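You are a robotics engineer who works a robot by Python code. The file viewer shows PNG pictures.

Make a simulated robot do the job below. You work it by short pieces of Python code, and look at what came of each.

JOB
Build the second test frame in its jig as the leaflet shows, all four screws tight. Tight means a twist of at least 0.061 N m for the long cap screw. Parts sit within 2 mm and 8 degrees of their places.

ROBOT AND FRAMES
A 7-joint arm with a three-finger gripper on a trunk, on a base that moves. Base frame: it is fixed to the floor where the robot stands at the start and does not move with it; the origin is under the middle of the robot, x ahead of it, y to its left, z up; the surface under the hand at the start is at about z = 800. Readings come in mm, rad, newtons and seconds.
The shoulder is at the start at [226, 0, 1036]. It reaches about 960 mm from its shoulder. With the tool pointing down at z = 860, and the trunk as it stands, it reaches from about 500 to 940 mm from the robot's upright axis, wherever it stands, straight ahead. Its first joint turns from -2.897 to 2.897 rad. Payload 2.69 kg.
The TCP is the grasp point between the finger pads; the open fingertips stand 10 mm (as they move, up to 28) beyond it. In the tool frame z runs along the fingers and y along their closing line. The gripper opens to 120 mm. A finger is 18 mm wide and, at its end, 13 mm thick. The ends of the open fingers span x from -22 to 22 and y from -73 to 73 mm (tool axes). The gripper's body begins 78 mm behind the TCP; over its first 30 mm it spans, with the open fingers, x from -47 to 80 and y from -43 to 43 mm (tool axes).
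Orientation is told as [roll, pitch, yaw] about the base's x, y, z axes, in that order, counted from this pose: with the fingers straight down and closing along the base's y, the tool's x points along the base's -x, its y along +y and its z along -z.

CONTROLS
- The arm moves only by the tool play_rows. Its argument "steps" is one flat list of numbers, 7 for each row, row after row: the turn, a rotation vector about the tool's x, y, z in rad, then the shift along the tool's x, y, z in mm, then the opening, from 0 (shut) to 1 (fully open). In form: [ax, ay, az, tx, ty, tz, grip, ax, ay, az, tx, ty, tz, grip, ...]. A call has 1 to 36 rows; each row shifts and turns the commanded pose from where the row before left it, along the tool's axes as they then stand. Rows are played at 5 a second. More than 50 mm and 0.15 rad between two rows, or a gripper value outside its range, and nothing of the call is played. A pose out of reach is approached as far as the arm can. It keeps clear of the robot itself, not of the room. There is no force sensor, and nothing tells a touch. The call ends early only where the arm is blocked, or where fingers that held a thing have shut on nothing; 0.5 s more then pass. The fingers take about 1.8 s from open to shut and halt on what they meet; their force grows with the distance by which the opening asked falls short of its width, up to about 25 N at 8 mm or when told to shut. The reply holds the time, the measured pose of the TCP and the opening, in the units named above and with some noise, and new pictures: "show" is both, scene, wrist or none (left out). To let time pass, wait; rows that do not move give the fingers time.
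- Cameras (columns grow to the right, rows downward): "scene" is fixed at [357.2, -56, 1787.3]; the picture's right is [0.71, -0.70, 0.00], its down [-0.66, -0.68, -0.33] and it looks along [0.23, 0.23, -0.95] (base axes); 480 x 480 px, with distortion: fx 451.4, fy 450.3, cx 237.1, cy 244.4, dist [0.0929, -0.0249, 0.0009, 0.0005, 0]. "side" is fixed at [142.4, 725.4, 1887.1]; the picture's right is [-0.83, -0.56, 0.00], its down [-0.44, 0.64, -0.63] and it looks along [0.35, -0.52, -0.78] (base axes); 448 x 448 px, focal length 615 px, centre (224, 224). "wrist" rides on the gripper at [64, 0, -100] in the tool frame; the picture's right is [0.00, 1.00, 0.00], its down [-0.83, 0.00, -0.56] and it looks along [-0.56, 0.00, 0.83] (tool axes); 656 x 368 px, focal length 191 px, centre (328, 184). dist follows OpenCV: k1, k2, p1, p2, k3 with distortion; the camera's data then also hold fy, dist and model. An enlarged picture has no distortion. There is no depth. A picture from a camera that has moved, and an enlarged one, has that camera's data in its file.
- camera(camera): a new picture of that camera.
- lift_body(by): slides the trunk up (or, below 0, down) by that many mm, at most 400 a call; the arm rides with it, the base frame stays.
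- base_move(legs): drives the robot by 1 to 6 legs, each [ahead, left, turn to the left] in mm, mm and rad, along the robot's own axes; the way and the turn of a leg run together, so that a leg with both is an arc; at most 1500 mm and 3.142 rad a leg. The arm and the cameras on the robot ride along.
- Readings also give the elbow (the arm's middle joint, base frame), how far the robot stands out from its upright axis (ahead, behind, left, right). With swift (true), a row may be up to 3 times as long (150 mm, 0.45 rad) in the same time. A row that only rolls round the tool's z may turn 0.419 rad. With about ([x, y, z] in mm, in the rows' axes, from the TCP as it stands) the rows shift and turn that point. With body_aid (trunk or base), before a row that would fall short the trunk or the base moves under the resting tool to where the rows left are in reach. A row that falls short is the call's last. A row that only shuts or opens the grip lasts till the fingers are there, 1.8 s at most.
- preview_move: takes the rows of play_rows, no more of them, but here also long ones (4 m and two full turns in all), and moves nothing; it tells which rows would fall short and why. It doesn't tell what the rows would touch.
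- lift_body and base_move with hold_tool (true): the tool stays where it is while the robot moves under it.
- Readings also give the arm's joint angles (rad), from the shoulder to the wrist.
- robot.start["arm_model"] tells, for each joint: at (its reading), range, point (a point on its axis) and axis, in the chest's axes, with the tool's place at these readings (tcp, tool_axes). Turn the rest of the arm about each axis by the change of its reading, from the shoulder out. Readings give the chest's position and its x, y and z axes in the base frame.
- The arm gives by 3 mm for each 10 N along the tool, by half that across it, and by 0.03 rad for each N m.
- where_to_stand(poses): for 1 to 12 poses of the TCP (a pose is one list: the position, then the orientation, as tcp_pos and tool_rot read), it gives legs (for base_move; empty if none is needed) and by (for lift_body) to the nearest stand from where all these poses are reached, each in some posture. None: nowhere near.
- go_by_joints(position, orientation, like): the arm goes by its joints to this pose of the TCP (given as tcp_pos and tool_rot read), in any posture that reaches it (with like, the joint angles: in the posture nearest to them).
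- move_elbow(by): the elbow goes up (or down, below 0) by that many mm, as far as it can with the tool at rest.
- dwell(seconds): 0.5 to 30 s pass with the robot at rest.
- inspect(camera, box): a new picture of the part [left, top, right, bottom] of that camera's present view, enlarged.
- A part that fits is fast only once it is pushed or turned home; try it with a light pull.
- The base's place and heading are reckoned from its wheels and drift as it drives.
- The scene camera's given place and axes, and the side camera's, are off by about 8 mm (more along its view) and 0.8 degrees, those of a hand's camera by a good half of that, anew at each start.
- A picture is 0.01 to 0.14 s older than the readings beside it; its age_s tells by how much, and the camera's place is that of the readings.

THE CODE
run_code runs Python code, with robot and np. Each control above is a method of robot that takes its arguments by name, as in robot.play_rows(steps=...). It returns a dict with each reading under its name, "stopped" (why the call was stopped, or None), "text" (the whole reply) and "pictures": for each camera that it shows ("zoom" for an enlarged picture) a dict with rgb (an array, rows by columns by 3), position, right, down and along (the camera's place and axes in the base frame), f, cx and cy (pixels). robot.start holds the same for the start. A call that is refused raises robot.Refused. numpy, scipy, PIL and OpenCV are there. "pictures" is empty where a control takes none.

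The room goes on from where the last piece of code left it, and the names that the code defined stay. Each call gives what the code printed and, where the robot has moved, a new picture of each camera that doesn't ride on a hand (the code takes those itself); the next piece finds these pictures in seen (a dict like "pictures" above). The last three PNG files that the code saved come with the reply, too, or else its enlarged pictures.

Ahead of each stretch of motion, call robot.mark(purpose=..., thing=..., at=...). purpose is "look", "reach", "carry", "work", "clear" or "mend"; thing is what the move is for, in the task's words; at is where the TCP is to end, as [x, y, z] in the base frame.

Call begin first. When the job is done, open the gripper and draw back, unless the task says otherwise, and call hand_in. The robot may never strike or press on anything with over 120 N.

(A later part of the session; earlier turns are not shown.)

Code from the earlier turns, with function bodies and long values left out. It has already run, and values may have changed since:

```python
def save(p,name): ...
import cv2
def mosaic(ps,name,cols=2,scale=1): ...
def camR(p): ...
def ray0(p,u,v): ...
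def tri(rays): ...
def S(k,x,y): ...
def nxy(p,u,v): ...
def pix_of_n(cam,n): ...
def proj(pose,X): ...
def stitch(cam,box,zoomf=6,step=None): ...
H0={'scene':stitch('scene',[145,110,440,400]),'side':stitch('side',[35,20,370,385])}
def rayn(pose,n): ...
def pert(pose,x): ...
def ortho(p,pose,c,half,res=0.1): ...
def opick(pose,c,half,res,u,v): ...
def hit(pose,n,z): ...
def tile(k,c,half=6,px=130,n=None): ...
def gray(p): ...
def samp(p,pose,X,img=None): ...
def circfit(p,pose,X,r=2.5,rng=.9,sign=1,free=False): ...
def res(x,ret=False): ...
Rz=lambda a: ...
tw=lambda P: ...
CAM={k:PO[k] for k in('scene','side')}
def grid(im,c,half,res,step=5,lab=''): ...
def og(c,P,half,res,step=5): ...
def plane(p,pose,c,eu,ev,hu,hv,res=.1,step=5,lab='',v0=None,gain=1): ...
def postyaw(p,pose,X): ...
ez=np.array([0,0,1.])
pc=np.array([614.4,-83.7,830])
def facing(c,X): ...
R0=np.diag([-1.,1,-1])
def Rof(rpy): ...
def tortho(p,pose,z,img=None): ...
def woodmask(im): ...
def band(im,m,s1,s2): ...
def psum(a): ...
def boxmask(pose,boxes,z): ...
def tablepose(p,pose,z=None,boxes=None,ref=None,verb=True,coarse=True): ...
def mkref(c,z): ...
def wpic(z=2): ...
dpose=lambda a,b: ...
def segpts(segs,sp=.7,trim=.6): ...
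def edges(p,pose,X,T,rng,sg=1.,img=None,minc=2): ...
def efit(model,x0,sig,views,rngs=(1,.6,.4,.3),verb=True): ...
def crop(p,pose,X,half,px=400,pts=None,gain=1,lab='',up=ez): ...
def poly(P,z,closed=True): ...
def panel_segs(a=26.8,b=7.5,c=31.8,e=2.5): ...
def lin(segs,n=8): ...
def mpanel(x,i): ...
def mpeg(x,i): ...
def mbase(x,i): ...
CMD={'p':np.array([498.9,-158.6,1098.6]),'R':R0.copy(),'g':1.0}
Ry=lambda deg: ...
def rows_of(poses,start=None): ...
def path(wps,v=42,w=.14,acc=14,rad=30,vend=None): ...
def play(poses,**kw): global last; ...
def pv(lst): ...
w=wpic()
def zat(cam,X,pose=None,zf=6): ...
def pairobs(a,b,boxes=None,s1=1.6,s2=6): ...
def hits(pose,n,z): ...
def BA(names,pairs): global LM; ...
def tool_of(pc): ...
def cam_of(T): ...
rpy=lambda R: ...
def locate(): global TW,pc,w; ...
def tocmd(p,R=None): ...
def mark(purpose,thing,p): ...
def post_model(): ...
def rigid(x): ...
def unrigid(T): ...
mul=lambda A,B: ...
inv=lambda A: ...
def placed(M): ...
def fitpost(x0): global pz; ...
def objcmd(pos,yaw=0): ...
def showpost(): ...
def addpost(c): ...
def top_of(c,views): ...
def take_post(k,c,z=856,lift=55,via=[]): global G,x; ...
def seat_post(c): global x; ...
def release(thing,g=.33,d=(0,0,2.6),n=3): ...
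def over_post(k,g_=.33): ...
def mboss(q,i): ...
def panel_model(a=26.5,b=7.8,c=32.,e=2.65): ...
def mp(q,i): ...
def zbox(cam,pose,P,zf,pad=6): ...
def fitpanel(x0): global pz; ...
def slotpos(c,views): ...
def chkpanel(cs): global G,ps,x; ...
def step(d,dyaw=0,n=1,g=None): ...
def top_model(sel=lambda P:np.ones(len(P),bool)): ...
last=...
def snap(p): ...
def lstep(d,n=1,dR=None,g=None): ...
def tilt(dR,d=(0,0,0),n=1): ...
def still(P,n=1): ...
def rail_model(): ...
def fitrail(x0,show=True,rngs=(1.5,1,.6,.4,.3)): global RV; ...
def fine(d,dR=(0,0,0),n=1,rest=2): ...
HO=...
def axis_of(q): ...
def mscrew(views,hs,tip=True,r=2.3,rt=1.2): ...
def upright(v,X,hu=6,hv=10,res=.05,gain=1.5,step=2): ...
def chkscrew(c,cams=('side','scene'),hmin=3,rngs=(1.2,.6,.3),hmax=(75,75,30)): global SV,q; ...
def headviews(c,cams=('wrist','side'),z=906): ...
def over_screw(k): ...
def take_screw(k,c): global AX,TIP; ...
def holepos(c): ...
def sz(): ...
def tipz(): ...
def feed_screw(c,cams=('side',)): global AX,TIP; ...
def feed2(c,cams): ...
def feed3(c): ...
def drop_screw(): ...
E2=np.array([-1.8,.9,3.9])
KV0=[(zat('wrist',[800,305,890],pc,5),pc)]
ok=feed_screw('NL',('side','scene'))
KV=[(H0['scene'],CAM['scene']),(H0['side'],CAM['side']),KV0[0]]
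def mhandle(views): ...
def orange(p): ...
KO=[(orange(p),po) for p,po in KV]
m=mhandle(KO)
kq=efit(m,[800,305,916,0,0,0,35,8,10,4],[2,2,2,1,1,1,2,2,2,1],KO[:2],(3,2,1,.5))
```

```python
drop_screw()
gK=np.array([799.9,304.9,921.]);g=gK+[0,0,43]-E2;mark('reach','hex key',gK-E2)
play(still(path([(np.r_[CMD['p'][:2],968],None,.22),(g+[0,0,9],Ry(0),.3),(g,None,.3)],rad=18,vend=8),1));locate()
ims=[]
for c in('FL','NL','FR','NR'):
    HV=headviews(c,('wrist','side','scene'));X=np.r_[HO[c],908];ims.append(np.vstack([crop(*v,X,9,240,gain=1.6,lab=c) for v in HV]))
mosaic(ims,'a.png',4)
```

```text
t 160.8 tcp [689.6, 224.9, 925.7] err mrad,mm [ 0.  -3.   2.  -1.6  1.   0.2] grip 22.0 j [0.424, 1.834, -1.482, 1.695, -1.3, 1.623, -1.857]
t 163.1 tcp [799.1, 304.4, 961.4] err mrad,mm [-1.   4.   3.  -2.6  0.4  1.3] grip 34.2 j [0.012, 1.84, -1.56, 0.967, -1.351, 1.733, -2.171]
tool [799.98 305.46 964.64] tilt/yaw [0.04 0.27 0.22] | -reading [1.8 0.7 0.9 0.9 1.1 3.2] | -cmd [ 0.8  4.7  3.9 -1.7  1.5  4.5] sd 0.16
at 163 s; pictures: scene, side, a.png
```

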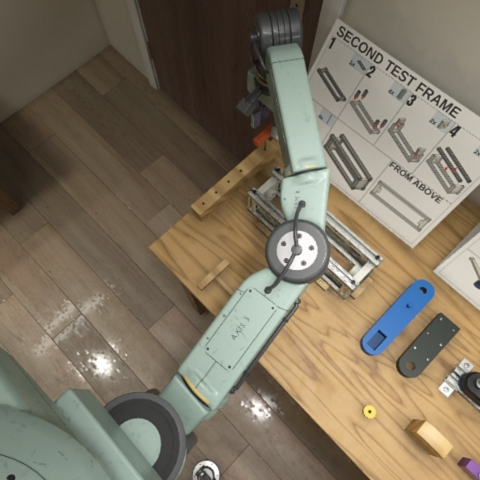

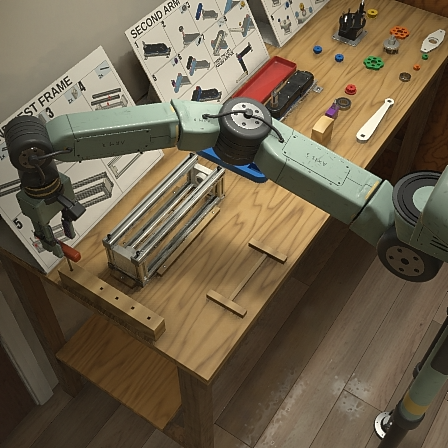

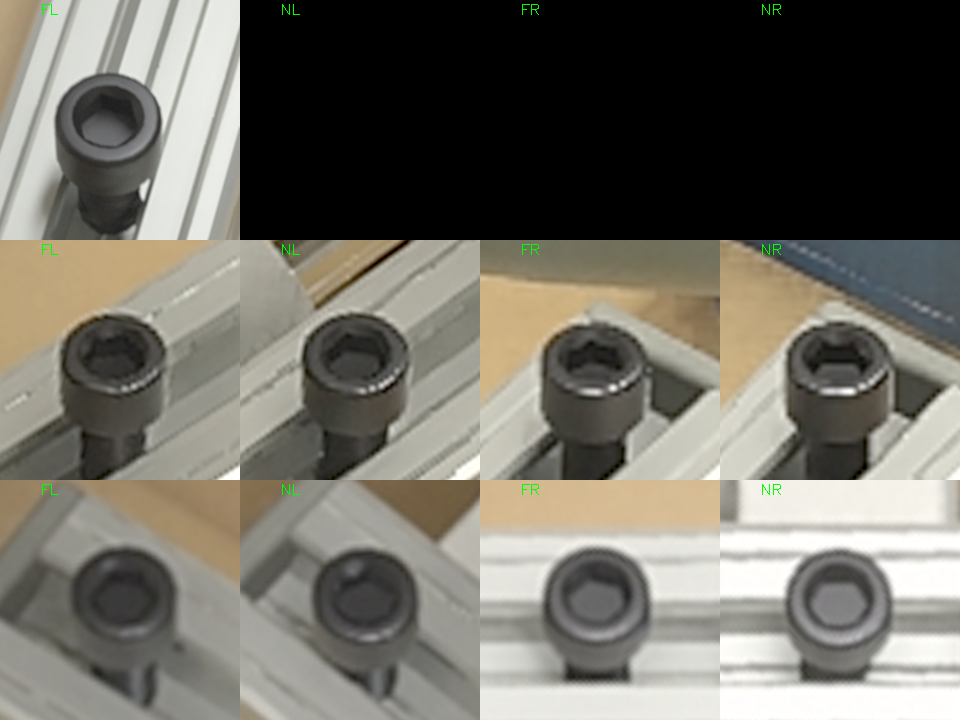

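```python
def zavg(cam,X,pose,n=4):
    ps_=[zat(cam,X,pose) for i in range(n)];o=dict(ps_[0]);f=np.mean([p['rgb'].astype(np.float32) for p in ps_],0);o['rgb']=f.round().astype(np.uint8);o['g']=f.mean(2);return o
def mhead(views,rim=True):
    def f(q,i):
        t=np.array(q[:3]);d=t-views[i][1][1];el=np.arctan2(-d[2],np.hypot(d[0],d[1]));d[2]=0;d/=np.linalg.norm(d);s=np.cross(d,ez);P=[];T=[];R_,H_,rc=q[3:6]
        def arc(r,z,a0,a1,n):
            an=np.linspace(a0,a1,n);P.append(t+[0,0,z]+r*(np.outer(np.cos(an),d)+np.outer(np.sin(an),s)));T.append(np.outer(-np.sin(an),d)+np.outer(np.cos(an),s))
        arc(R_-.08,-.3,-1.3,1.3,20);arc(R_-.05,-H_+.1,np.pi-1.3,np.pi+1.3,20)
        if rim: arc(rc,0,0,6.2,30)
        for k in(-1,1): P.append(t+k*R_*s+np.outer(np.linspace(-H_+.7,-.9,8),ez));T.append(np.tile(ez,(8,1)))
        return np.vstack(P),np.vstack(T)
    return f
def logv(v): 
    o=dict(v[0]);o['g']=80*np.log(gray(v[0])+15);return o,v[1]
HD={};HVS={}
for c in('FL','NL','FR','NR'):
    X=np.r_[HO[c],908.7];HV=[(zavg(k,X,po),po) for k,po in [('side',CAM['side']),('scene',CAM['scene'])]+([('wrist',pc)] if c=='FL' else [])];HVS[c]=HV
    x0=np.r_[X+([0,.6,0] if c=='FL' else [0,0,0]),4,5.3,2.65]
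    HD[c]=efit(mhead(HV),x0,[1,1,1,.2,.5,.3],HV,(1,.6,.4,.3))
def hexscore(v,t,phi,af=4.1,dep=2.6):
    p,po=v;R_=af/2/np.cos(np.pi/6);a=np.radians(phi+60*np.arange(7));Cn=np.stack([R_*np.cos(a),R_*np.sin(a),0*a],1);d=t-po[1];d/=-d[2];sc=[]
    for i in range(6):
        u=np.linspace(.05,.95,10)[:,None];P=Cn[i]*(1-u)+Cn[i+1]*u;n=(Cn[i]+Cn[i+1]);n/=np.linalg.norm(n)
        if n@d>0: z=-dep;vis=np.linalg.norm((P-d*dep)[:,:2],axis=1)<2.2
        else: z=-(2.65-np.linalg.norm(P,axis=1))[:,None]*.8;vis=np.ones(10,bool)
        Q=t+P+ez*z;g=np.abs(np.log((samp(p,po,Q+.2*n)+10)/(samp(p,po,Q-.2*n)+10)));sc+=list(g[vis])
    return np.mean(sc)
for c in HD:
    for v in HVS[c]:
        best=max((hexscore(v,HD[c][:3],ph,af,dep),ph,af,dep) for ph in range(-30,30,3) for af in(4,4.2,4.4) for dep in(2,2.5,3,3.5));print(c,np.round(best,3))
def hview(v,t,phi=None,dep=2.6,px=240):
    im=ortho(*v,t,5,10/px);im=(255*np.clip(im/130.,0,1)**.8).astype(np.uint8)
    if phi is not None:
        d=t-v[1][1];d/=-d[2]
        for a in np.radians(phi+60*np.arange(6)):
            for z,col in((0,(255,0,0)),(dep,(0,255,0))):
                P=2.4*np.array([np.cos(a),np.sin(a),0])-d*z
                if z==0 or np.hypot(P[0],P[1])<2.3: cv2.circle(im,(int(px/2-P[1]*px/10),int(px/2-P[0]*px/10)),1,col,-1)
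    return im
mosaic([hview(HVS[c][i],HD[c][:3]) for i in(0,1) for c in HD]+[hview(HVS['FL'][2],HD['FL'][:3])]+[crop(*v,HD['FL'][:3],8,240,mhead(HVS['FL'])(HD['FL'],i)[0],1.5) for i,v in enumerate(HVS['FL'])],'a.png',4)
```

```text
fit [757.835 225.33  908.307   3.96    5.473   2.75 ] sd [0.033 0.033 0.084 0.03  0.131 0.036] n [71, 67, 80] med 0.35
fit [683.439 225.387 908.192   4.021   5.207   2.806] sd [0.041 0.029 0.085 0.031 0.148 0.054] n [74, 67] med 0.31
fit [757.156 -54.681 908.165   4.089   4.919   2.709] sd [0.045 0.03  0.083 0.028 0.124 0.044] n [75, 80] med 0.34
fit [682.85  -54.537 908.162   4.102   4.921   2.708] sd [0.041 0.03  0.084 0.029 0.129 0.034] n [73, 85] med 0.33
FL [0.378 0.    4.    3.   ]
FL [0.125 6.    4.    3.   ]
FL [0.429 0.    4.2   3.   ]
NL [  0.337 -24.      4.4     3.   ]
NL [  0.11 -30.     4.     2.5 ]
FR [ 0.378 18.     4.4    3.   ]
FR [ 0.33 15.    4.    2.  ]
NR [  0.442 -24.      4.      2.5  ]
NR [  0.425 -24.      4.      2.   ]
at 163 s; pictures: a.png
```

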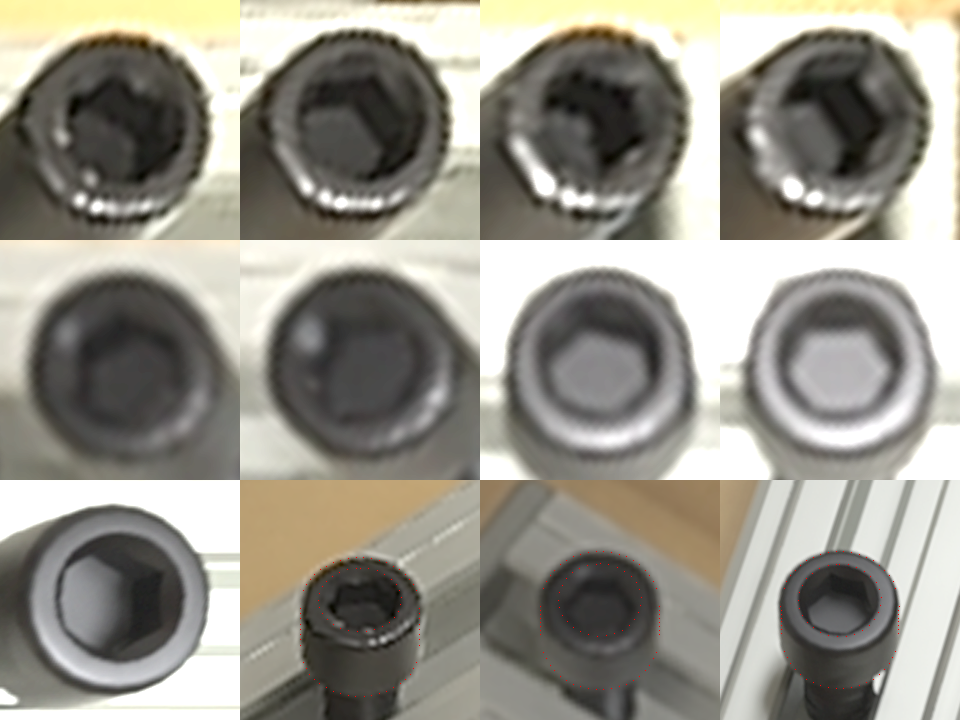

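```python
PHI={'FL':1.,'NL':-25.,'FR':16.,'NR':-24.}
p,R=tocmd(gK);mark('reach','hex key',p)
play(path([(p,R,None)],acc=10)+[(p,R,0.)]);locate();KEYHOME=(dict(CMD),TW);assert 15<last['grip_width']<19
p,_=tocmd(np.r_[HD['FL'][:2]+TW[1][:2]-[800,304.85],TW[1][2]+114]);mark('carry','hex key',p)
play(still(path([(CMD['p']+[0,0,128],None,0),(p+[0,0,14],None,0),(p,None,0)],vend=6,rad=12,v=32,acc=9),2));locate()
T_=np.r_[HD['FL'][:2],918]
KV=[(zavg(k,T_+[0,0,45],CAM[k]),CAM[k]) for k in('side','scene')]
mosaic([crop(*v,T_+[0,0,45],45,400,gain=1.2) for v in KV]+[crop(*v,T_,10,400,gain=1.2) for v in KV],'b.png',4);save(w,'a.png')
```

```text
t 164.9 tcp [801.2, 303.3, 917.6] err mrad,mm [-1.   4.   3.  -0.4 -0.1  1.1] grip 17.7 j [0.04, 1.784, -1.585, 1.033, -1.377, 1.669, -2.143]
tool [800.21 304.45 920.44] tilt/yaw [0.04 0.21 0.21] | -reading [ 1.7 -0.4  0.7 -1.   1.2  2.8] | -cmd [ 0.7  3.6  3.7 -1.4  1.   4. ] sd 0.15
t 167.8 tcp [760.3, 224.0, 1030.7] err mrad,mm [-1.   4.   3.   0.8  0.1  0.2] grip 17.7 j [0.281, 1.941, -1.428, 1.262, -1.25, 1.81, -2.098]
tool [ 758.71  225.43 1034.14] tilt/yaw [-0.01  0.28  0.18] | -reading [ 0.8  0.8  0.2 -1.6  1.4  3.4] | -cmd [-0.2  4.8  3.2 -0.7  1.5  3.7] sd 0.17
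at 168 s; pictures: scene, side, b.png, a.png
```

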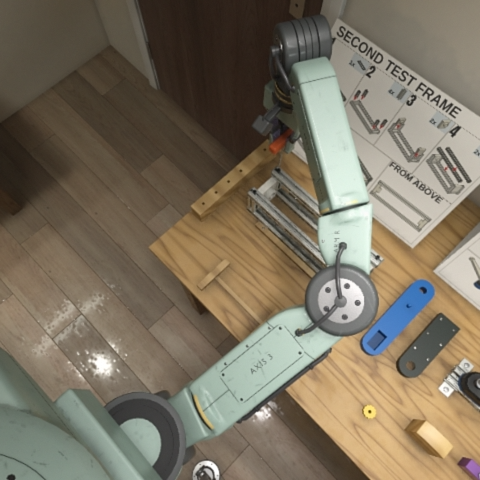

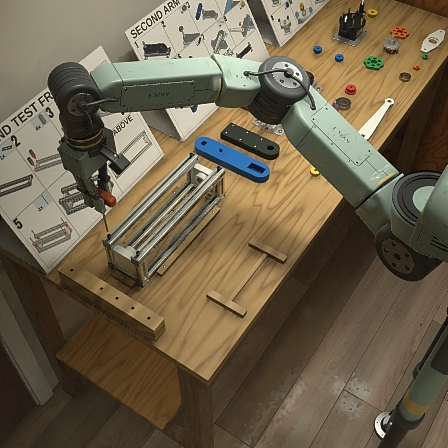

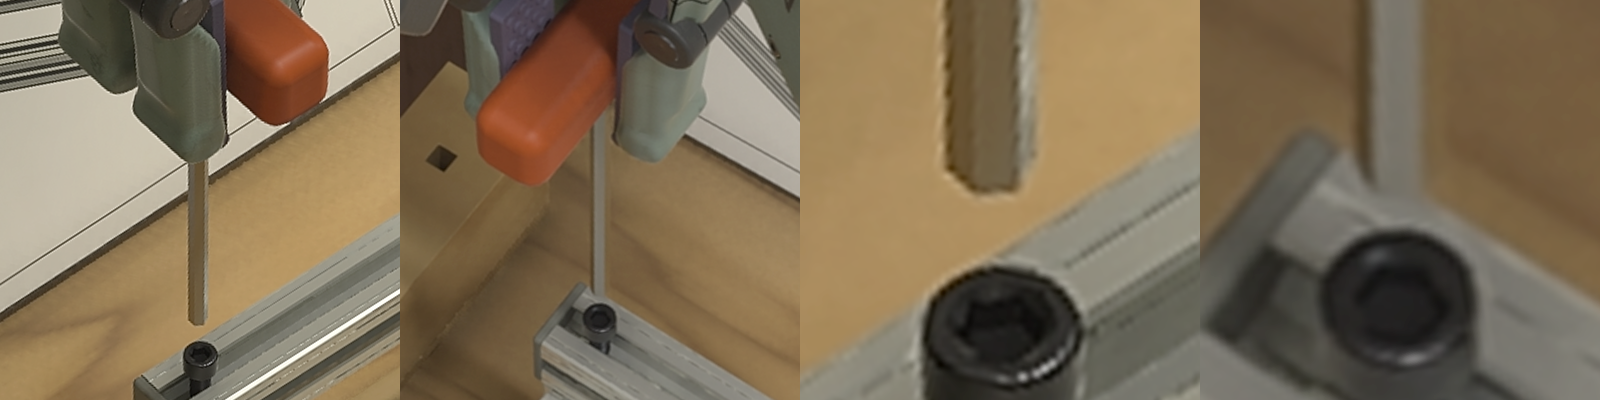

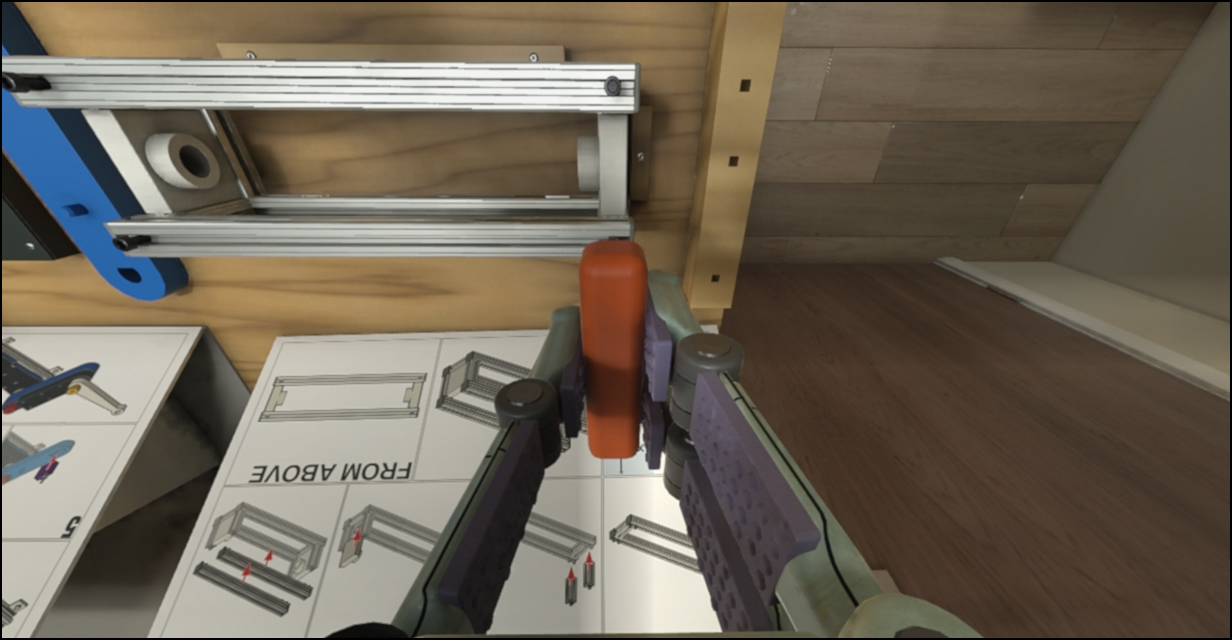

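```python
def mkey(views,hs,tip=True,q0=None):
    def f(q,i):
        R,t=rigid(q[:6]);Rv,tv=rigid((q if q0 is None else q0)[:6]);o=Rv.T@(views[i][1][1]-tv);o=o[:2]/np.linalg.norm(o[:2]);r=(q[6] if len(q)>6 else KAF)/2/np.cos(np.pi/6);P=[];T=[]
        a=np.radians(60*np.arange(7));Cn=np.stack([np.cos(a),np.sin(a),0*a],1);h=np.linspace(*hs[i],20)
        for j in range(6):
            if Cn[j,:2]@o>-.5: P.append(r*Cn[j]+np.outer(h,ez));T.append(np.tile(ez,(20,1)))
            if tip and i==0 and (Cn[j]+Cn[j+1])[:2]@o>.4:
                u=np.linspace(.2,.8,5)[:,None];P.append(r*(Cn[j]*(1-u)+Cn[j+1]*u));T.append(np.tile(Cn[j+1]-Cn[j],(5,1)))
        return np.vstack(P)@R.T+t,np.vstack(T)@R.T
    return f
q0=np.array([758.1,225.8,921.3,0,.2,.2,3.8]);m=mkey(KV,[(1,75),(15,85)],q0=q0)
kq=efit(m,q0,[1,1,1,.5,.5,1,.3],KV,(1,.6,.4,.3))
KT=TW[0].T@(kq[:3]-TW[1]);KA=TW[0].T@rigid(kq)[0][:,2];print('tip in tool',KT,'axis',KA)
KO=[(orange(zbox('wrist',pc,[TW[1]+[-38,0,-10],TW[1]+[38,0,6]],2.5)),pc)]+[(orange(p),po) for p,po in KV];mh=mhandle(KO)
hq=efit(mh,np.r_[TW[1]-[0,0,3.8],0,0.2,0.2,35.4,8.7,9.9,4.2],[1,1,1,1,1,1,.3,.3,.3,.3],KO[:1],(2,1,.5));print(TW[0].T@(hq[:3]-TW[1]))
mosaic([crop(*v,kq[:3]+[0,0,8],12,400,m(kq,i)[0],1.2) for i,v in enumerate(KV)]+[crop(*KO[0],hq[:3],40,400,mh(hq,0)[0])],'a.png',3)
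```

```text
fit [758.217 225.659 920.895   0.116  -0.026   0.462   4.013] sd [0.076 0.065 0.151 0.081 0.106 0.786 0.05 ] n [63, 51] med 0.04
tip in tool [ -0.052   0.253 113.251] axis [ 0.005 -0.002 -1.   ]
fit [ 758.313  225.531 1030.101   -0.083    0.521    0.064   35.431    8.59     9.896    4.201] sd [0.403 0.077 0.696 0.713 0.805 0.135 0.247 0.077 0.265 0.278] n [70] med 0.16
[0.377 0.106 4.045]
at 168 s; pictures: a.png
```

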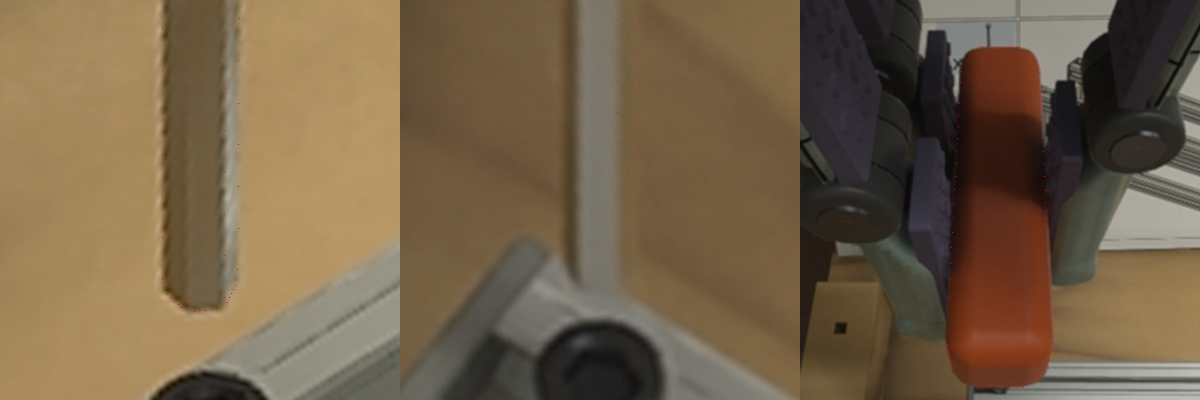

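```python
KAF=4.0
def ktip(): return TW[1]+TW[0]@KT
def kyaw(): return rpy(TW[0])[2]
def chkkey(c,cams=('side','scene'),loc=True,show=True):
    global KV,kq
    if loc: locate()
    t=ktip();X=np.r_[HD[c][:2],912];KV=[(zavg(k,X+[0,0,30],CAM[k],2),CAM[k]) for k in cams]
    Rk=TW[0]@R0;q0=unrigid((Rk,t));a=TW[0]@KA;q0[3:5]=-np.degrees(a[1]),np.degrees(a[0]);m=mkey(KV,[(6,70),(15,70)],tip=False,q0=q0)
    print('key tip',t.round(2),'yaw',round(kyaw(),1),'to head',(HD[c][:3]-t).round(2),'sz',round(sz(),2))
    if show: mosaic([crop(*v,np.r_[HD[c][:2],906],9,360,[m(q0,i)[0],mhead(KV)(HD[c],i)[0]],1.5) for i,v in enumerate(KV)],'a.png',2)
mark('reach','long cap screw',CMD['p']-[0,0,15])
fine([-.3,-.25,-11],n=3,rest=1);chkkey('FL')
```

```text
t 168.8 tcp [758.0, 223.6, 1020.0] err mrad,mm [-1.   2.   3.  -1.2 -0.1  0.5] grip 17.7 j [0.293, 1.927, -1.435, 1.288, -1.257, 1.792, -2.089]
tool [ 757.88  224.69 1023.07] tilt/yaw [0.01 0.21 0.21] | -reading [ 1.2  1.7  0.6 -0.1  1.1  3.1] | -cmd [ 0.2  3.7  3.6 -1.3  1.   3.6] sd 0.17
key tip [757.51 224.96 909.82] yaw 0.2 to head [ 0.32  0.37 -1.52] sz 3.61
at 169 s; pictures: scene, side, a.png
```

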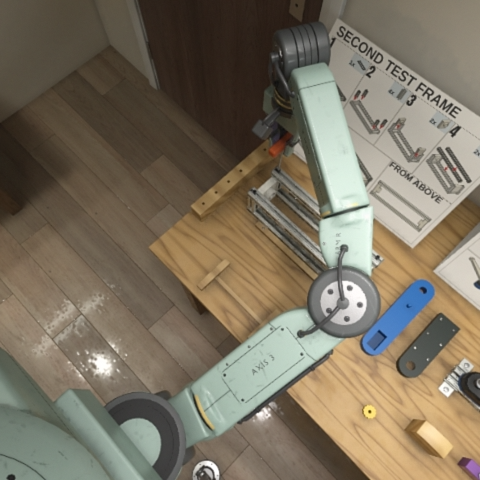

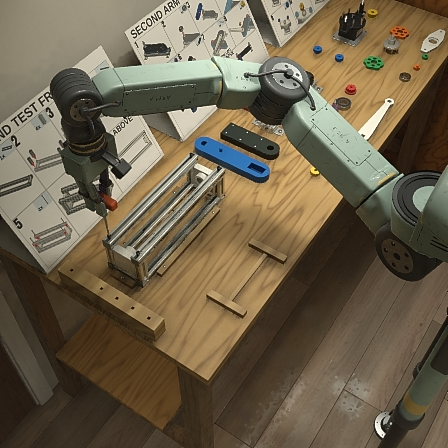

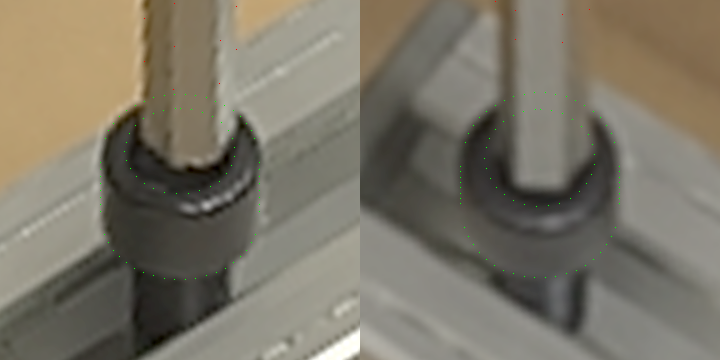

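```python
mark('work','long cap screw',CMD['p']-[0,0,5])
fine([0,0,-4.5],n=3,rest=1);chkkey('FL')
```

```text
t 169.6 tcp [757.3, 223.5, 1016.8] err mrad,mm [ 2.  -2.   5.  -1.9 -0.2  1.8] grip 17.7 j [0.298, 1.937, -1.454, 1.3, -1.243, 1.772, -2.087]
tool [ 757.4   224.99 1019.46] tilt/yaw [0.09 0.04 0.21] | -reading [-0.5  2.8 -1.3  0.1  1.5  2.7] | -cmd [ 1.5  0.8  3.7 -1.8  1.3  4.5] sd 0.17
key tip [757.37 225.42 906.21] yaw 0.2 to head [ 0.47 -0.09  2.09] sz 4.5
at 170 s; pictures: scene, side, a.png
```

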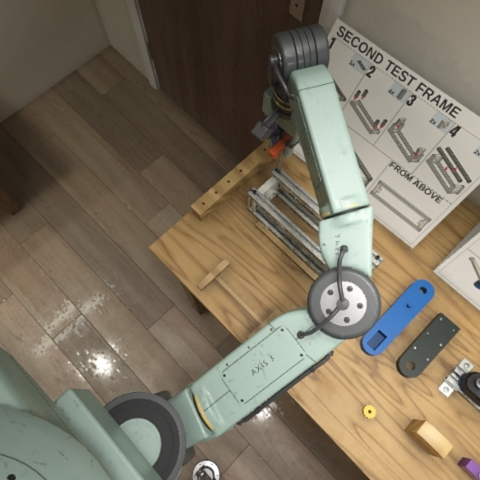

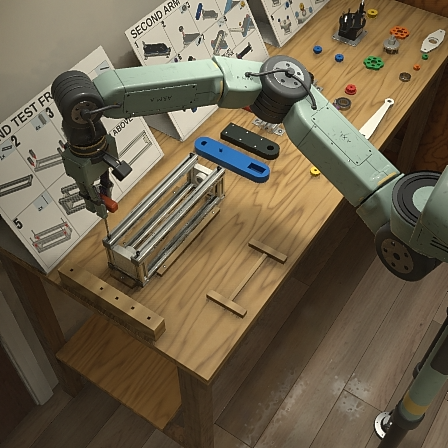

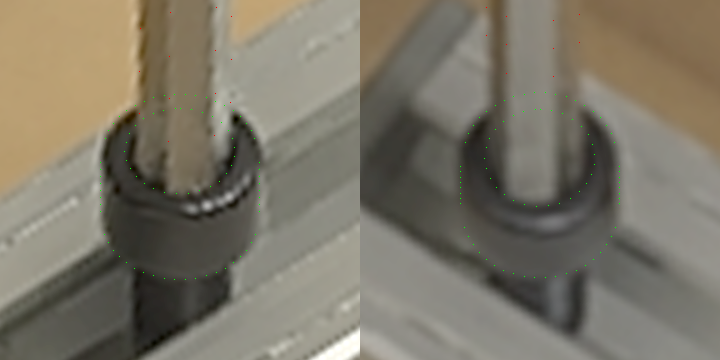

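```python
YAW=0.
def roll(deg,w=.38,first=None):
    """turn about the tool's z by deg (negative is clockwise from above), eased"""
    global YAW
    P=[];y=YAW;p=CMD['p'].copy()
    if first is not None:
        p=p+np.array(first);a=np.sign(deg)*min(4,abs(deg)/2);y+=a;deg-=a;P.append((p,Ry(y),0))
    L=abs(np.radians(deg));n=1
    while True:
        i=np.arange(n);st=np.minimum(w,np.minimum(.16*(i+1),.14*(n-i)))
        if st.sum()>=L: break
        n+=1
    P+=[(p,Ry(y+deg*u),0) for u in np.cumsum(st)/st.sum()];YAW=y+deg;return P
_rows_of=rows_of
def rows_of(poses,start=None): return [0. if abs(v)<1e-7 else v for v in _rows_of(poses,start)]
def mhead2(views):
    def f(q,i):
        t=np.array(q[:3]);d=t-views[i][1][1];d[2]=0;d/=np.linalg.norm(d);s=np.cross(d,ez);P=[];T=[];R_,H_=4.03,5.2
        def arc(r,z,a0,a1,n):
            an=np.linspace(a0,a1,n);P.append(t+[0,0,z]+r*(np.outer(np.cos(an),d)+np.outer(np.sin(an),s)));T.append(np.outer(-np.sin(an),d)+np.outer(np.cos(an),s))
        arc(R_-.08,-.3,-1.45,-.7,8);arc(R_-.08,-.3,.7,1.45,8);arc(R_-.05,-H_+.1,np.pi-1.4,np.pi+1.4,24)
        for k in(-1,1): P.append(t+k*R_*s+np.outer(np.linspace(-H_+.7,-.9,8),ez));T.append(np.tile(ez,(8,1)))
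        return np.vstack(P),np.vstack(T)
    return f
def fithead(c,views=None,x0=None,sg=(1,1,1)):
    views=KV if views is None else views
    return efit(mhead2(views),HD[c][:3] if x0 is None else x0,sg,views,(1.3,.8,.5,.3))
h0=fithead('FL')
play(roll(-90,w=.3,first=[0,0,-1.5]));chkkey('FL');h1=fithead('FL')
```

```text
fit [757.671 225.339 908.325] sd [0.048 0.034 0.091] n [54, 49] med 0.31
t 171.6 tcp [756.6, 224.3, 1016.2] err mrad,mm [-1.  -3.   1.8 -2.6  0.6  2.7] grip 17.7 j [0.304, 2.012, -1.552, 1.304, -1.152, 1.702, -0.539]
tool [ 757.13  226.18 1019.11] tilt/yaw [ -0.13  -0.2  -89.87] | -reading [-1.2 -0.5  0.5  0.5  1.9  2.9] | -cmd [-2.2 -3.5  2.3 -2.   2.5  5.7] sd 0.04
key tip [757.78 225.87 905.86] yaw -89.9 to head [ 0.06 -0.54  2.44] sz 5.65
fit [757.686 225.332 908.075] sd [0.046 0.033 0.092] n [55, 53] med 0.34
at 172 s; pictures: scene, side, a.png
```

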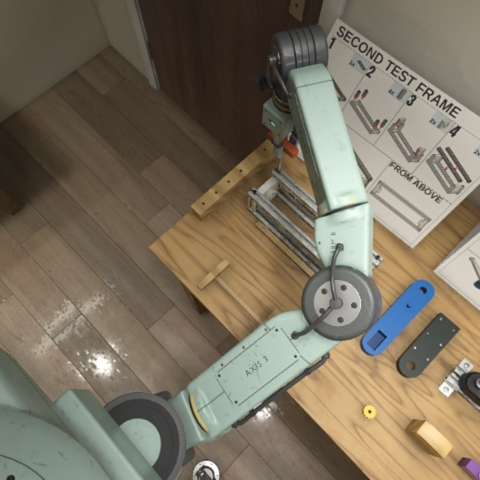

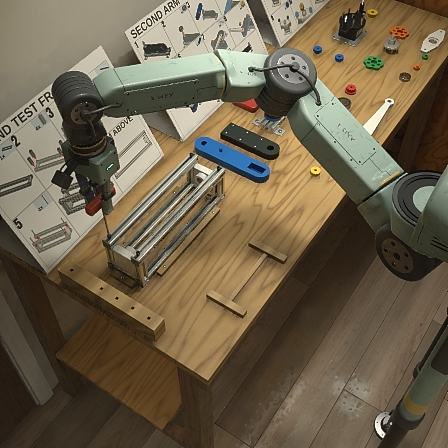

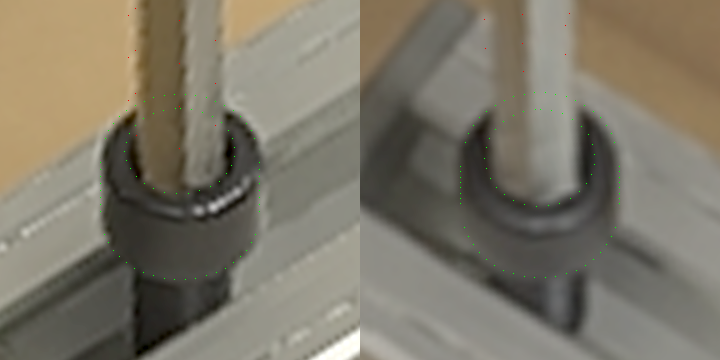

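```python
play(roll(-195));chkkey('FL');h2=fithead('FL',x0=h1-[0,0,.45])
```

```text
t 174.3 tcp [756.7, 223.3, 1016.9] err mrad,mm [ 6.6  1.3 -1.  -2.5 -0.4  3.4] grip 17.7 j [0.309, 2.04, -1.592, 1.304, -1.105, 1.667, 2.847]
tool [ 757.85  223.74 1018.76] tilt/yaw [ 0.53  0.09 75.04] | -reading [2.6 0.2 1.7 1.2 0.4 1.9] | -cmd [ 9.2  1.5  0.7 -1.3  0.1  5.3] sd 0.13
key tip [757.45 224.89 905.52] yaw 75.0 to head [0.39 0.44 2.79] sz 5.3
fit [757.686 225.331 907.669] sd [0.046 0.033 0.088] n [55, 46] med 0.3
at 174 s; pictures: scene, side, a.png
```

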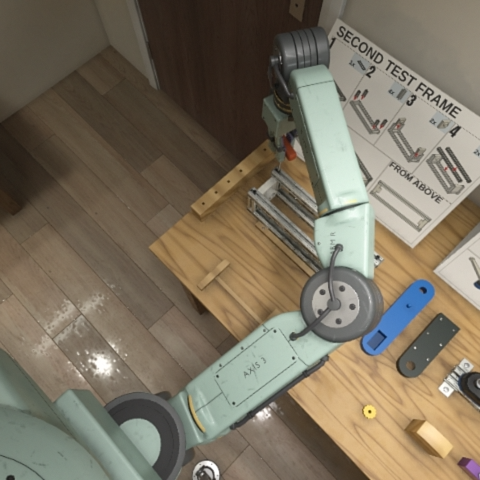

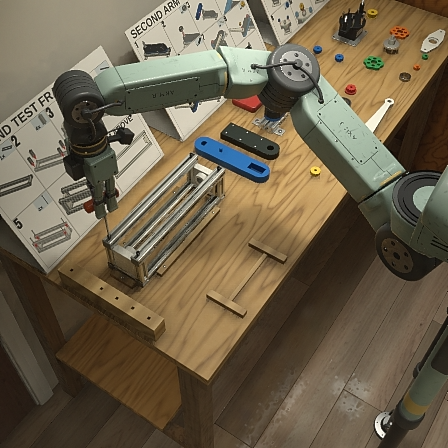

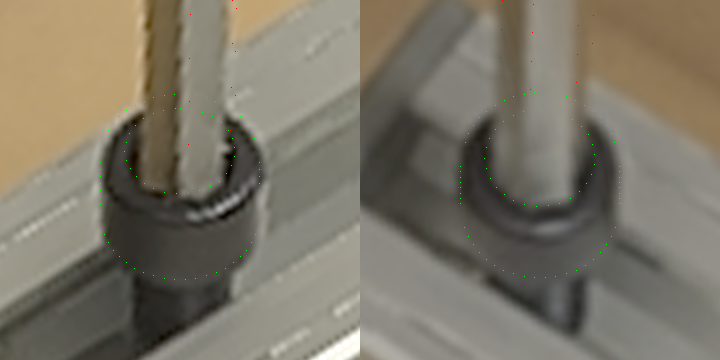

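```python
HD['FL'][:3]=h2
def backoff(deg=304):
    global YAW
    p0=CMD['p'].copy();y0=YAW;up=sz()-3.6+2.2+2.2
    P=[(p0+[0,0,up*.55],Ry(y0+2),0),(p0+[0,0,up],Ry(y0+4),0)]
    CMD['p']=p0+[0,0,up];YAW=y0+4;P+=roll(deg-4,w=.41);CMD['p']=p0
    play(P);locate()
def seat_key(c,pre=1.9):
    e=HD[c][:3]-ktip();print('  hover error',e.round(2))
    d=np.r_[e[:2]*(np.linalg.norm(e[:2])>.4),0];D=-e[2]+2.2+pre;p0=CMD['p']+d
    play([(p0-[0,0,z],CMD['R'],0) for z in ([.3] if d.any() else [])+[-e[2]+.3,D*.8,D]]);locate()
    e=HD[c][:3]-ktip();print('  seated',e.round(2),'sz',round(sz(),2));return e[2]>1.6
def stroke(c,deg=304,cams=('side','scene'),sg=(.05,.05,1)):
    play(roll(-deg));chkkey(c,cams,show=False);h=fithead(c,x0=HD[c][:3]-[0,0,deg/360*.8],sg=sg);print('  sank',round(HD[c][2]-h[2],2),'head z',round(h[2],2),'depth',round(h[2]-ktip()[2],2));HD[c][2]=h[2]
    mosaic([crop(*v,np.r_[HD[c][:2],904],9,300,mhead2(KV)(HD[c],i)[0],1.5) for i,v in enumerate(KV)],'a.png',2)
backoff()
if seat_key('FL'): stroke('FL')
else: chkkey('FL',loc=False)
```

```text
t 178.1 tcp [757.7, 223.4, 1019.8] err mrad,mm [ 0.3 -0.9  2.4 -1.5 -0.3  0.2] grip 17.7 j [0.283, 1.874, -1.367, 1.288, -1.323, 1.843, -2.403]
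tool [ 757.89  224.59 1023.6 ] tilt/yaw [ 0.11  0.15 19.  ] | -reading [ 1.5  3.5 -2.4  0.2  1.2  3.8] | -cmd [ 1.8  2.5 -0.  -1.3  0.9  4. ] sd 0.22
  hover error [ 0.11  0.28 -2.69]
t 178.8 tcp [757.9, 225.5, 1016.3] err mrad,mm [ 3.2  0.   0.4 -1.3  1.8  3.5] grip 17.7 j [0.291, 1.868, -1.367, 1.307, -1.328, 1.833, -2.395]
tool [ 756.94  224.38 1018.72] tilt/yaw [ 0.29 -0.11 19.  ] | -reading [ 1.9 -2.  -0.4 -1.  -1.1  2.4] | -cmd [ 5.1 -1.9  0.  -2.2  0.7  5.9] sd 0.22
  seated [0.56 0.12 2.2 ] sz 5.94
t 182.5 tcp [757.0, 224.6, 1014.5] err mrad,mm [ 1.  -0.3  0.  -2.2  0.9  1.7] grip 17.7 j [0.302, 2.044, -1.597, 1.3, -1.105, 1.67, 2.848]
tool [ 757.88  224.56 1018.09] tilt/yaw [ 0.08  0.09 74.95] | -reading [ 0.4  1.8 -0.9  0.9 -0.   3.6] | -cmd [ 1.4  1.5 -0.9 -1.3  0.9  5.3] sd 0.13
key tip [757.48 224.83 904.84] yaw 74.9 to head [0.2  0.5  2.83] sz 5.31
fit [757.693 225.334 906.972] sd [0.035 0.03  0.085] n [53, 47] med 0.34
  sank 0.7 head z 906.97 depth 2.13
at 182 s; pictures: scene, side, a.png
```

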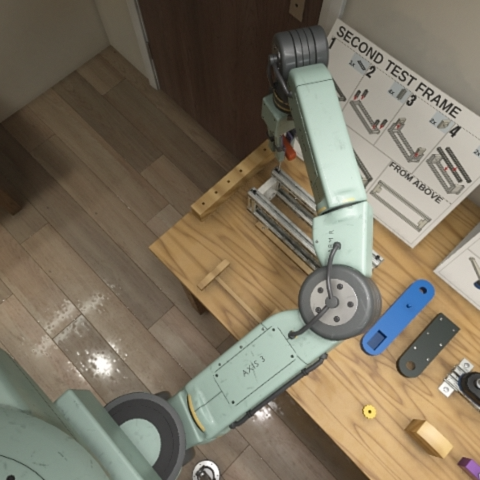

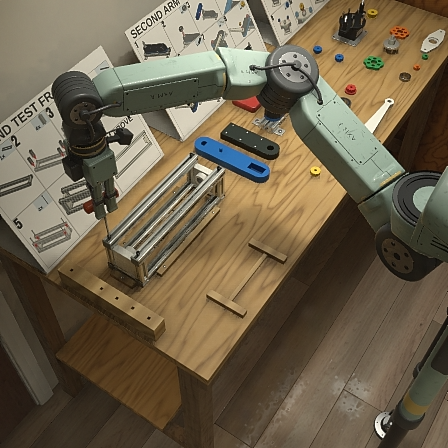

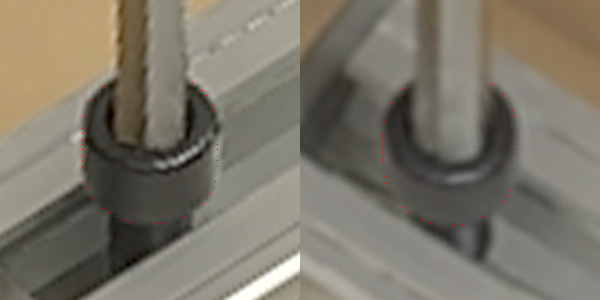

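```python
for i in range(2):
    backoff()
    if seat_key('FL'): stroke('FL')
    else: chkkey('FL',loc=False);break
```

```text
t 186.3 tcp [756.9, 223.7, 1018.8] err mrad,mm [-1.   2.8  4.4 -2.3  0.  -0.1] grip 17.7 j [0.286, 1.874, -1.368, 1.295, -1.323, 1.841, -2.403]
tool [ 757.41  223.87 1021.93] tilt/yaw [ 0.05  0.11 19.11] | -reading [ 1.9 -0.9 -2.5  0.5  0.2  3.1] | -cmd [ 0.9  2.   1.9 -1.8  0.2  3. ] sd 0.22
  hover error [ 0.54  1.1  -1.71]
t 187.2 tcp [757.9, 225.4, 1014.6] err mrad,mm [ 0.9  3.5  2.4 -1.8  0.6  1.5] grip 17.7 j [0.284, 1.868, -1.372, 1.297, -1.326, 1.836, -2.398]
tool [ 757.61  224.89 1018.05] tilt/yaw [ 0.08  0.1  19.05] | -reading [ 0.5 -1.8 -1.6 -0.3 -0.5  3.4] | -cmd [ 1.4  1.7  0.8 -2.1  0.1  5. ] sd 0.22
  seated [0.3  0.02 2.18] sz 4.97
t 190.8 tcp [757.0, 224.6, 1014.5] err mrad,mm [-5.6 -1.6  0.  -2.7 -0.2  1.4] grip 17.7 j [0.3, 2.068, -1.63, 1.304, -1.08, 1.649, 2.84]
tool [ 757.79  224.9  1017.4 ] tilt/yaw [-0.22 -0.11 75.04] | -reading [ 1.8 -0.3  0.7  0.8  0.3  2.9] | -cmd [-3.8 -1.9  0.7 -1.9  0.1  4.3] sd 0.13
key tip [757.77 224.58 904.15] yaw 75.0 to head [-0.09  0.75  2.82] sz 4.33
fit [757.711 225.335 906.384] sd [0.035 0.029 0.086] n [54, 52] med 0.34
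  sank 0.59 head z 906.38 depth 2.23
t 194.5 tcp [758.8, 224.7, 1019.3] err mrad,mm [ 0.4 -4.1  5.4 -0.9 -0.1  1.1] grip 17.7 j [0.278, 1.85, -1.335, 1.293, -1.358, 1.864, -2.398]
tool [ 757.95  225.11 1021.7 ] tilt/yaw [ 0.15 -0.08 19.14] | -reading [ 2.3  2.6 -2.9 -0.9  0.4  2.4] | -cmd [ 2.7 -1.5  2.5 -1.7  0.3  3.5] sd 0.22
  hover error [-0.39 -0.34 -2.07]
t 195.3 tcp [757.3, 224.1, 1016.5] err mrad,mm [ 2.9 -8.5  1.4 -2.  -0.3  4.5] grip 17.7 j [0.281, 1.848, -1.337, 1.302, -1.361, 1.857, -2.391]
tool [ 757.39  225.27 1020.33] tilt/yaw [ 0.17 -0.39 19.07] | -reading [-0.   1.6 -0.2  0.1  1.2  3.8] | -cmd [ 2.9 -6.9  1.2 -1.9  0.8  8.3] sd 0.22
  seated [-0.45 -0.53 -0.7 ] sz 8.29
key tip [758.14 225.86 907.08] yaw 19.1 to head [-0.45 -0.53 -0.7 ] sz 8.29
at 195 s; pictures: scene, side, a.png
```

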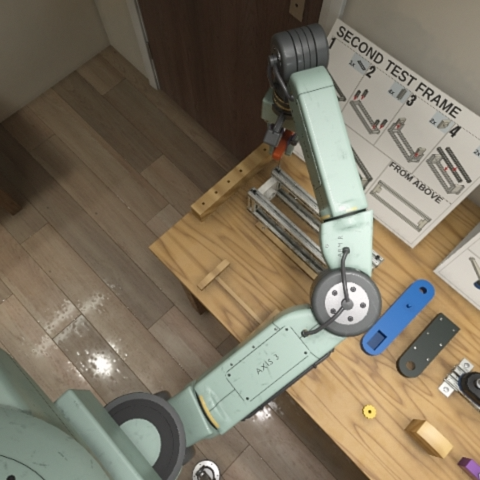

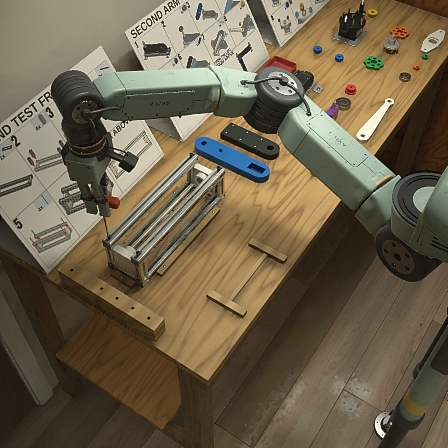

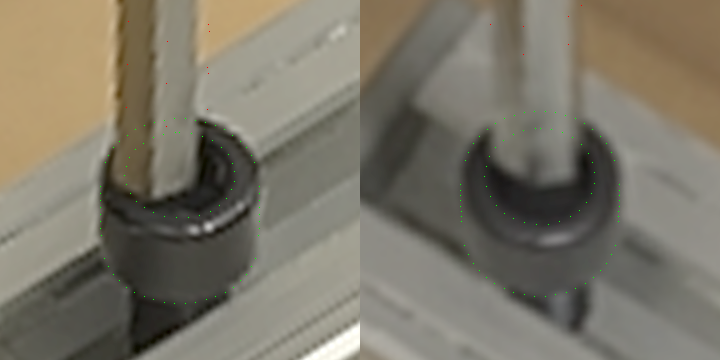

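```python
def reseat(c):
    e=HD[c][:3]-ktip();up=max(0,sz()-3.6)+1.0;mark('mend','hex key',CMD['p'])
    p0=CMD['p']+[0,0,up];play([(p0,CMD['R'],0),(p0+np.r_[e[:2],0],CMD['R'],0),(p0+np.r_[e[:2],0],CMD['R'],0)]);locate()
    mark('work','long cap screw',CMD['p']-[0,0,5]);return seat_key(c)
if reseat('FL'): stroke('FL')
else: chkkey('FL',loc=False)
```

```text
t 196.0 tcp [757.1, 223.6, 1019.3] err mrad,mm [ 0.  -3.2  0.4 -1.8 -0.3  1.6] grip 17.7 j [0.281, 1.85, -1.335, 1.3, -1.358, 1.862, -2.391]
tool [ 757.    224.77 1021.39] tilt/yaw [ 0.11 -0.2  19.04] | -reading [ 1.9 -0.3  0.3 -0.1  1.2  2.1] | -cmd [ 1.9 -3.5  0.7 -1.9  0.9  3.7] sd 0.22
  hover error [ 0.33  0.09 -1.76]
t 196.9 tcp [757.1, 223.9, 1014.8] err mrad,mm [-3.8 -1.3  2.4 -1.8 -0.   2.9] grip 17.7 j [0.281, 1.845, -1.34, 1.302, -1.361, 1.859, -2.389]
tool [ 756.82  224.91 1017.38] tilt/yaw [-0.06 -0.17 19.06] | -reading [ 2.7 -1.7 -1.3 -0.3  1.   2.6] | -cmd [-1.  -3.   1.1 -2.   1.   5.5] sd 0.22
  seated [0.57 0.28 2.26] sz 5.51
t 200.5 tcp [757.3, 225.1, 1013.4] err mrad,mm [ 3.6 -2.  -1.  -1.6  1.2  1.5] grip 17.7 j [0.309, 2.03, -1.581, 1.309, -1.122, 1.674, 2.857]
tool [ 757.65  223.89 1016.75] tilt/yaw [ 0.28 -0.07 74.93] | -reading [ 1.2  0.8 -0.2  0.4 -1.2  3.4] | -cmd [ 4.8 -1.2 -1.2 -1.2 -0.   4.9] sd 0.13
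key tip [757.56 224.56 903.51] yaw 74.9 to head [0.13 0.77 2.88] sz 4.88
fit [757.706 225.325 905.684] sd [0.035 0.029 0.089] n [55, 51] med 0.34
  sank 0.7 head z 905.68 depth 2.18
at 200 s; pictures: scene, side, a.png
```

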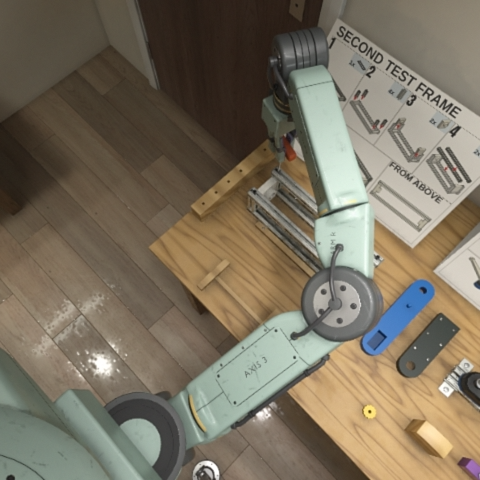

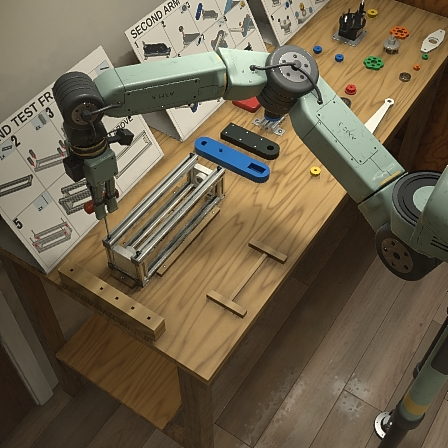

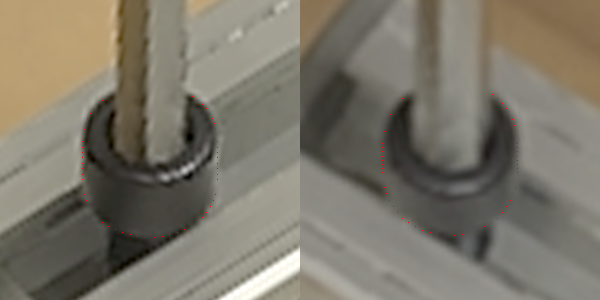

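```python
TC=cam_of((R0,np.zeros(3)))   # wrist camera with the hand at the origin
HQ=np.array([-.3,.1,-4,0,0,0])
def handle():
    global HQ,hv
    hv=[(orange(zbox('wrist',TC,[[-38,0,-10],[38,0,6]],2.5)),TC)];mh=mhandle(hv)
    HQ=efit(lambda q,i:mh(np.r_[q,35.43,8.6,9.9,4.2],i),HQ,[1,1,.3,.3,.5,3],hv,(2,1,.5),verb=False);return HQ
def twist(c):
    locate();h=handle();lag=(kyaw()-YAW+180)%360-180
    print('  YAW %.0f lag %.2f handle'%(YAW,lag),h.round(2),'grip',last['grip_width'],'tip',ktip().round(2));return lag,h[5]
_locate=locate
import io,contextlib
def quiet(f,*a,**k):
    with contextlib.redirect_stdout(io.StringIO()): return f(*a,**k)
def locate(): return quiet(_locate)
def get_seated(c):
    if seat_key(c): return True
    for i in range(2):
        if reseat(c): return True
    chkkey(c,loc=False);raise RuntimeError('key not seated')
twist('FL');backoff();twist('FL');get_seated('FL');_,hy0=twist('FL')
for d in(124,60,40,40,40):
    play(roll(-d));lag,hy=twist('FL')
    if lag>.45 or hy-hy0>.5: break
chkkey('FL',loc=False);h=fithead('FL',x0=HD['FL'][:3]-[0,0,.6],sg=(.05,.05,1))
```

```text
YAW -285 lag -0.06 handle [-0.3   0.17 -3.98 -0.02  0.07  0.05] grip 17.7 tip [757.54 224.6  903.51]
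t 204.3 tcp [757.4, 223.3, 1017.3] err mrad,mm [ 1.9 -2.5  6.4 -1.5 -0.6 -0.3] grip 17.7 j [0.284, 1.855, -1.349, 1.304, -1.347, 1.85, -2.396]
  YAW 19 lag 0.20 handle [-0.22  0.16 -4.15 -0.03  0.35 -0.03] grip 17.7 tip [757.35 224.88 907.19]
  hover error [ 0.34  0.45 -1.51]
t 205.2 tcp [756.6, 224.3, 1014.7] err mrad,mm [-1.2 -5.7  2.4 -2.6 -0.1  2.7] grip 17.7 j [0.288, 1.852, -1.351, 1.312, -1.351, 1.845, -2.388]
  seated [0.69 0.17 2.26] sz 4.72
  YAW 19 lag 0.07 handle [-0.2   0.16 -4.19 -0.04  0.45 -0.04] grip 17.7 tip [757.01 225.18 903.42]
t 207.2 tcp [757.1, 224.5, 1014.4] err mrad,mm [-2.9  0.8 -4.4 -2.1  0.1  2.4] grip 17.7 j [0.3, 1.988, -1.529, 1.302, -1.178, 1.721, -0.265]
  YAW -105 lag -0.19 handle [-0.07  0.15 -4.06 -0.02  0.16  0.07] grip 17.7 tip [758.32 226.11 903.09]
t 208.5 tcp [756.9, 224.5, 1014.3] err mrad,mm [-5.1 -0.3  1.8 -2.3  0.1  2.3] grip 17.7 j [0.302, 2.004, -1.552, 1.306, -1.155, 1.702, 0.771]
  YAW -165 lag 0.11 handle [-0.16  0.19 -4.06 -0.04  0.19  0.08] grip 17.7 tip [758.67 225.42 903.07]
t 209.6 tcp [757.5, 224.7, 1013.0] err mrad,mm [-1.5  4.  -0.3 -1.7  0.3  1. ] grip 17.7 j [0.302, 2.014, -1.566, 1.302, -1.14, 1.691, 1.464]
  YAW -205 lag 0.07 handle [-0.26  0.19 -3.98 -0.03  0.12  0.09] grip 17.7 tip [758.52 224.85 902.98]
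t 210.7 tcp [757.9, 224.7, 1012.6] err mrad,mm [-2.8 -3.5 -3.1 -1.3  0.3  0.6] grip 17.7 j [0.304, 2.033, -1.587, 1.307, -1.121, 1.676, 2.162]
  YAW -245 lag -0.09 handle [-0.28  0.18 -3.89 -0.02 -0.1  -0.04] grip 17.7 tip [758.03 224.55 902.85]
t 211.7 tcp [758.4, 224.6, 1012.5] err mrad,mm [-1.   0.3  5.  -0.8  0.2  0.5] grip 17.7 j [0.302, 2.03, -1.587, 1.304, -1.122, 1.677, 2.85]
  YAW -285 lag 0.32 handle [-0.34  0.18 -3.94 -0.03  0.    0.01] grip 17.7 tip [757.39 224.47 902.87]
key tip [757.39 224.47 902.87] yaw 75.3 to head [0.29 0.86 2.82] sz 4.17
fit [757.716 225.328 905.104] sd [0.034 0.028 0.083] n [54, 51] med 0.32
at 212 s; pictures: scene, side, a.png
```

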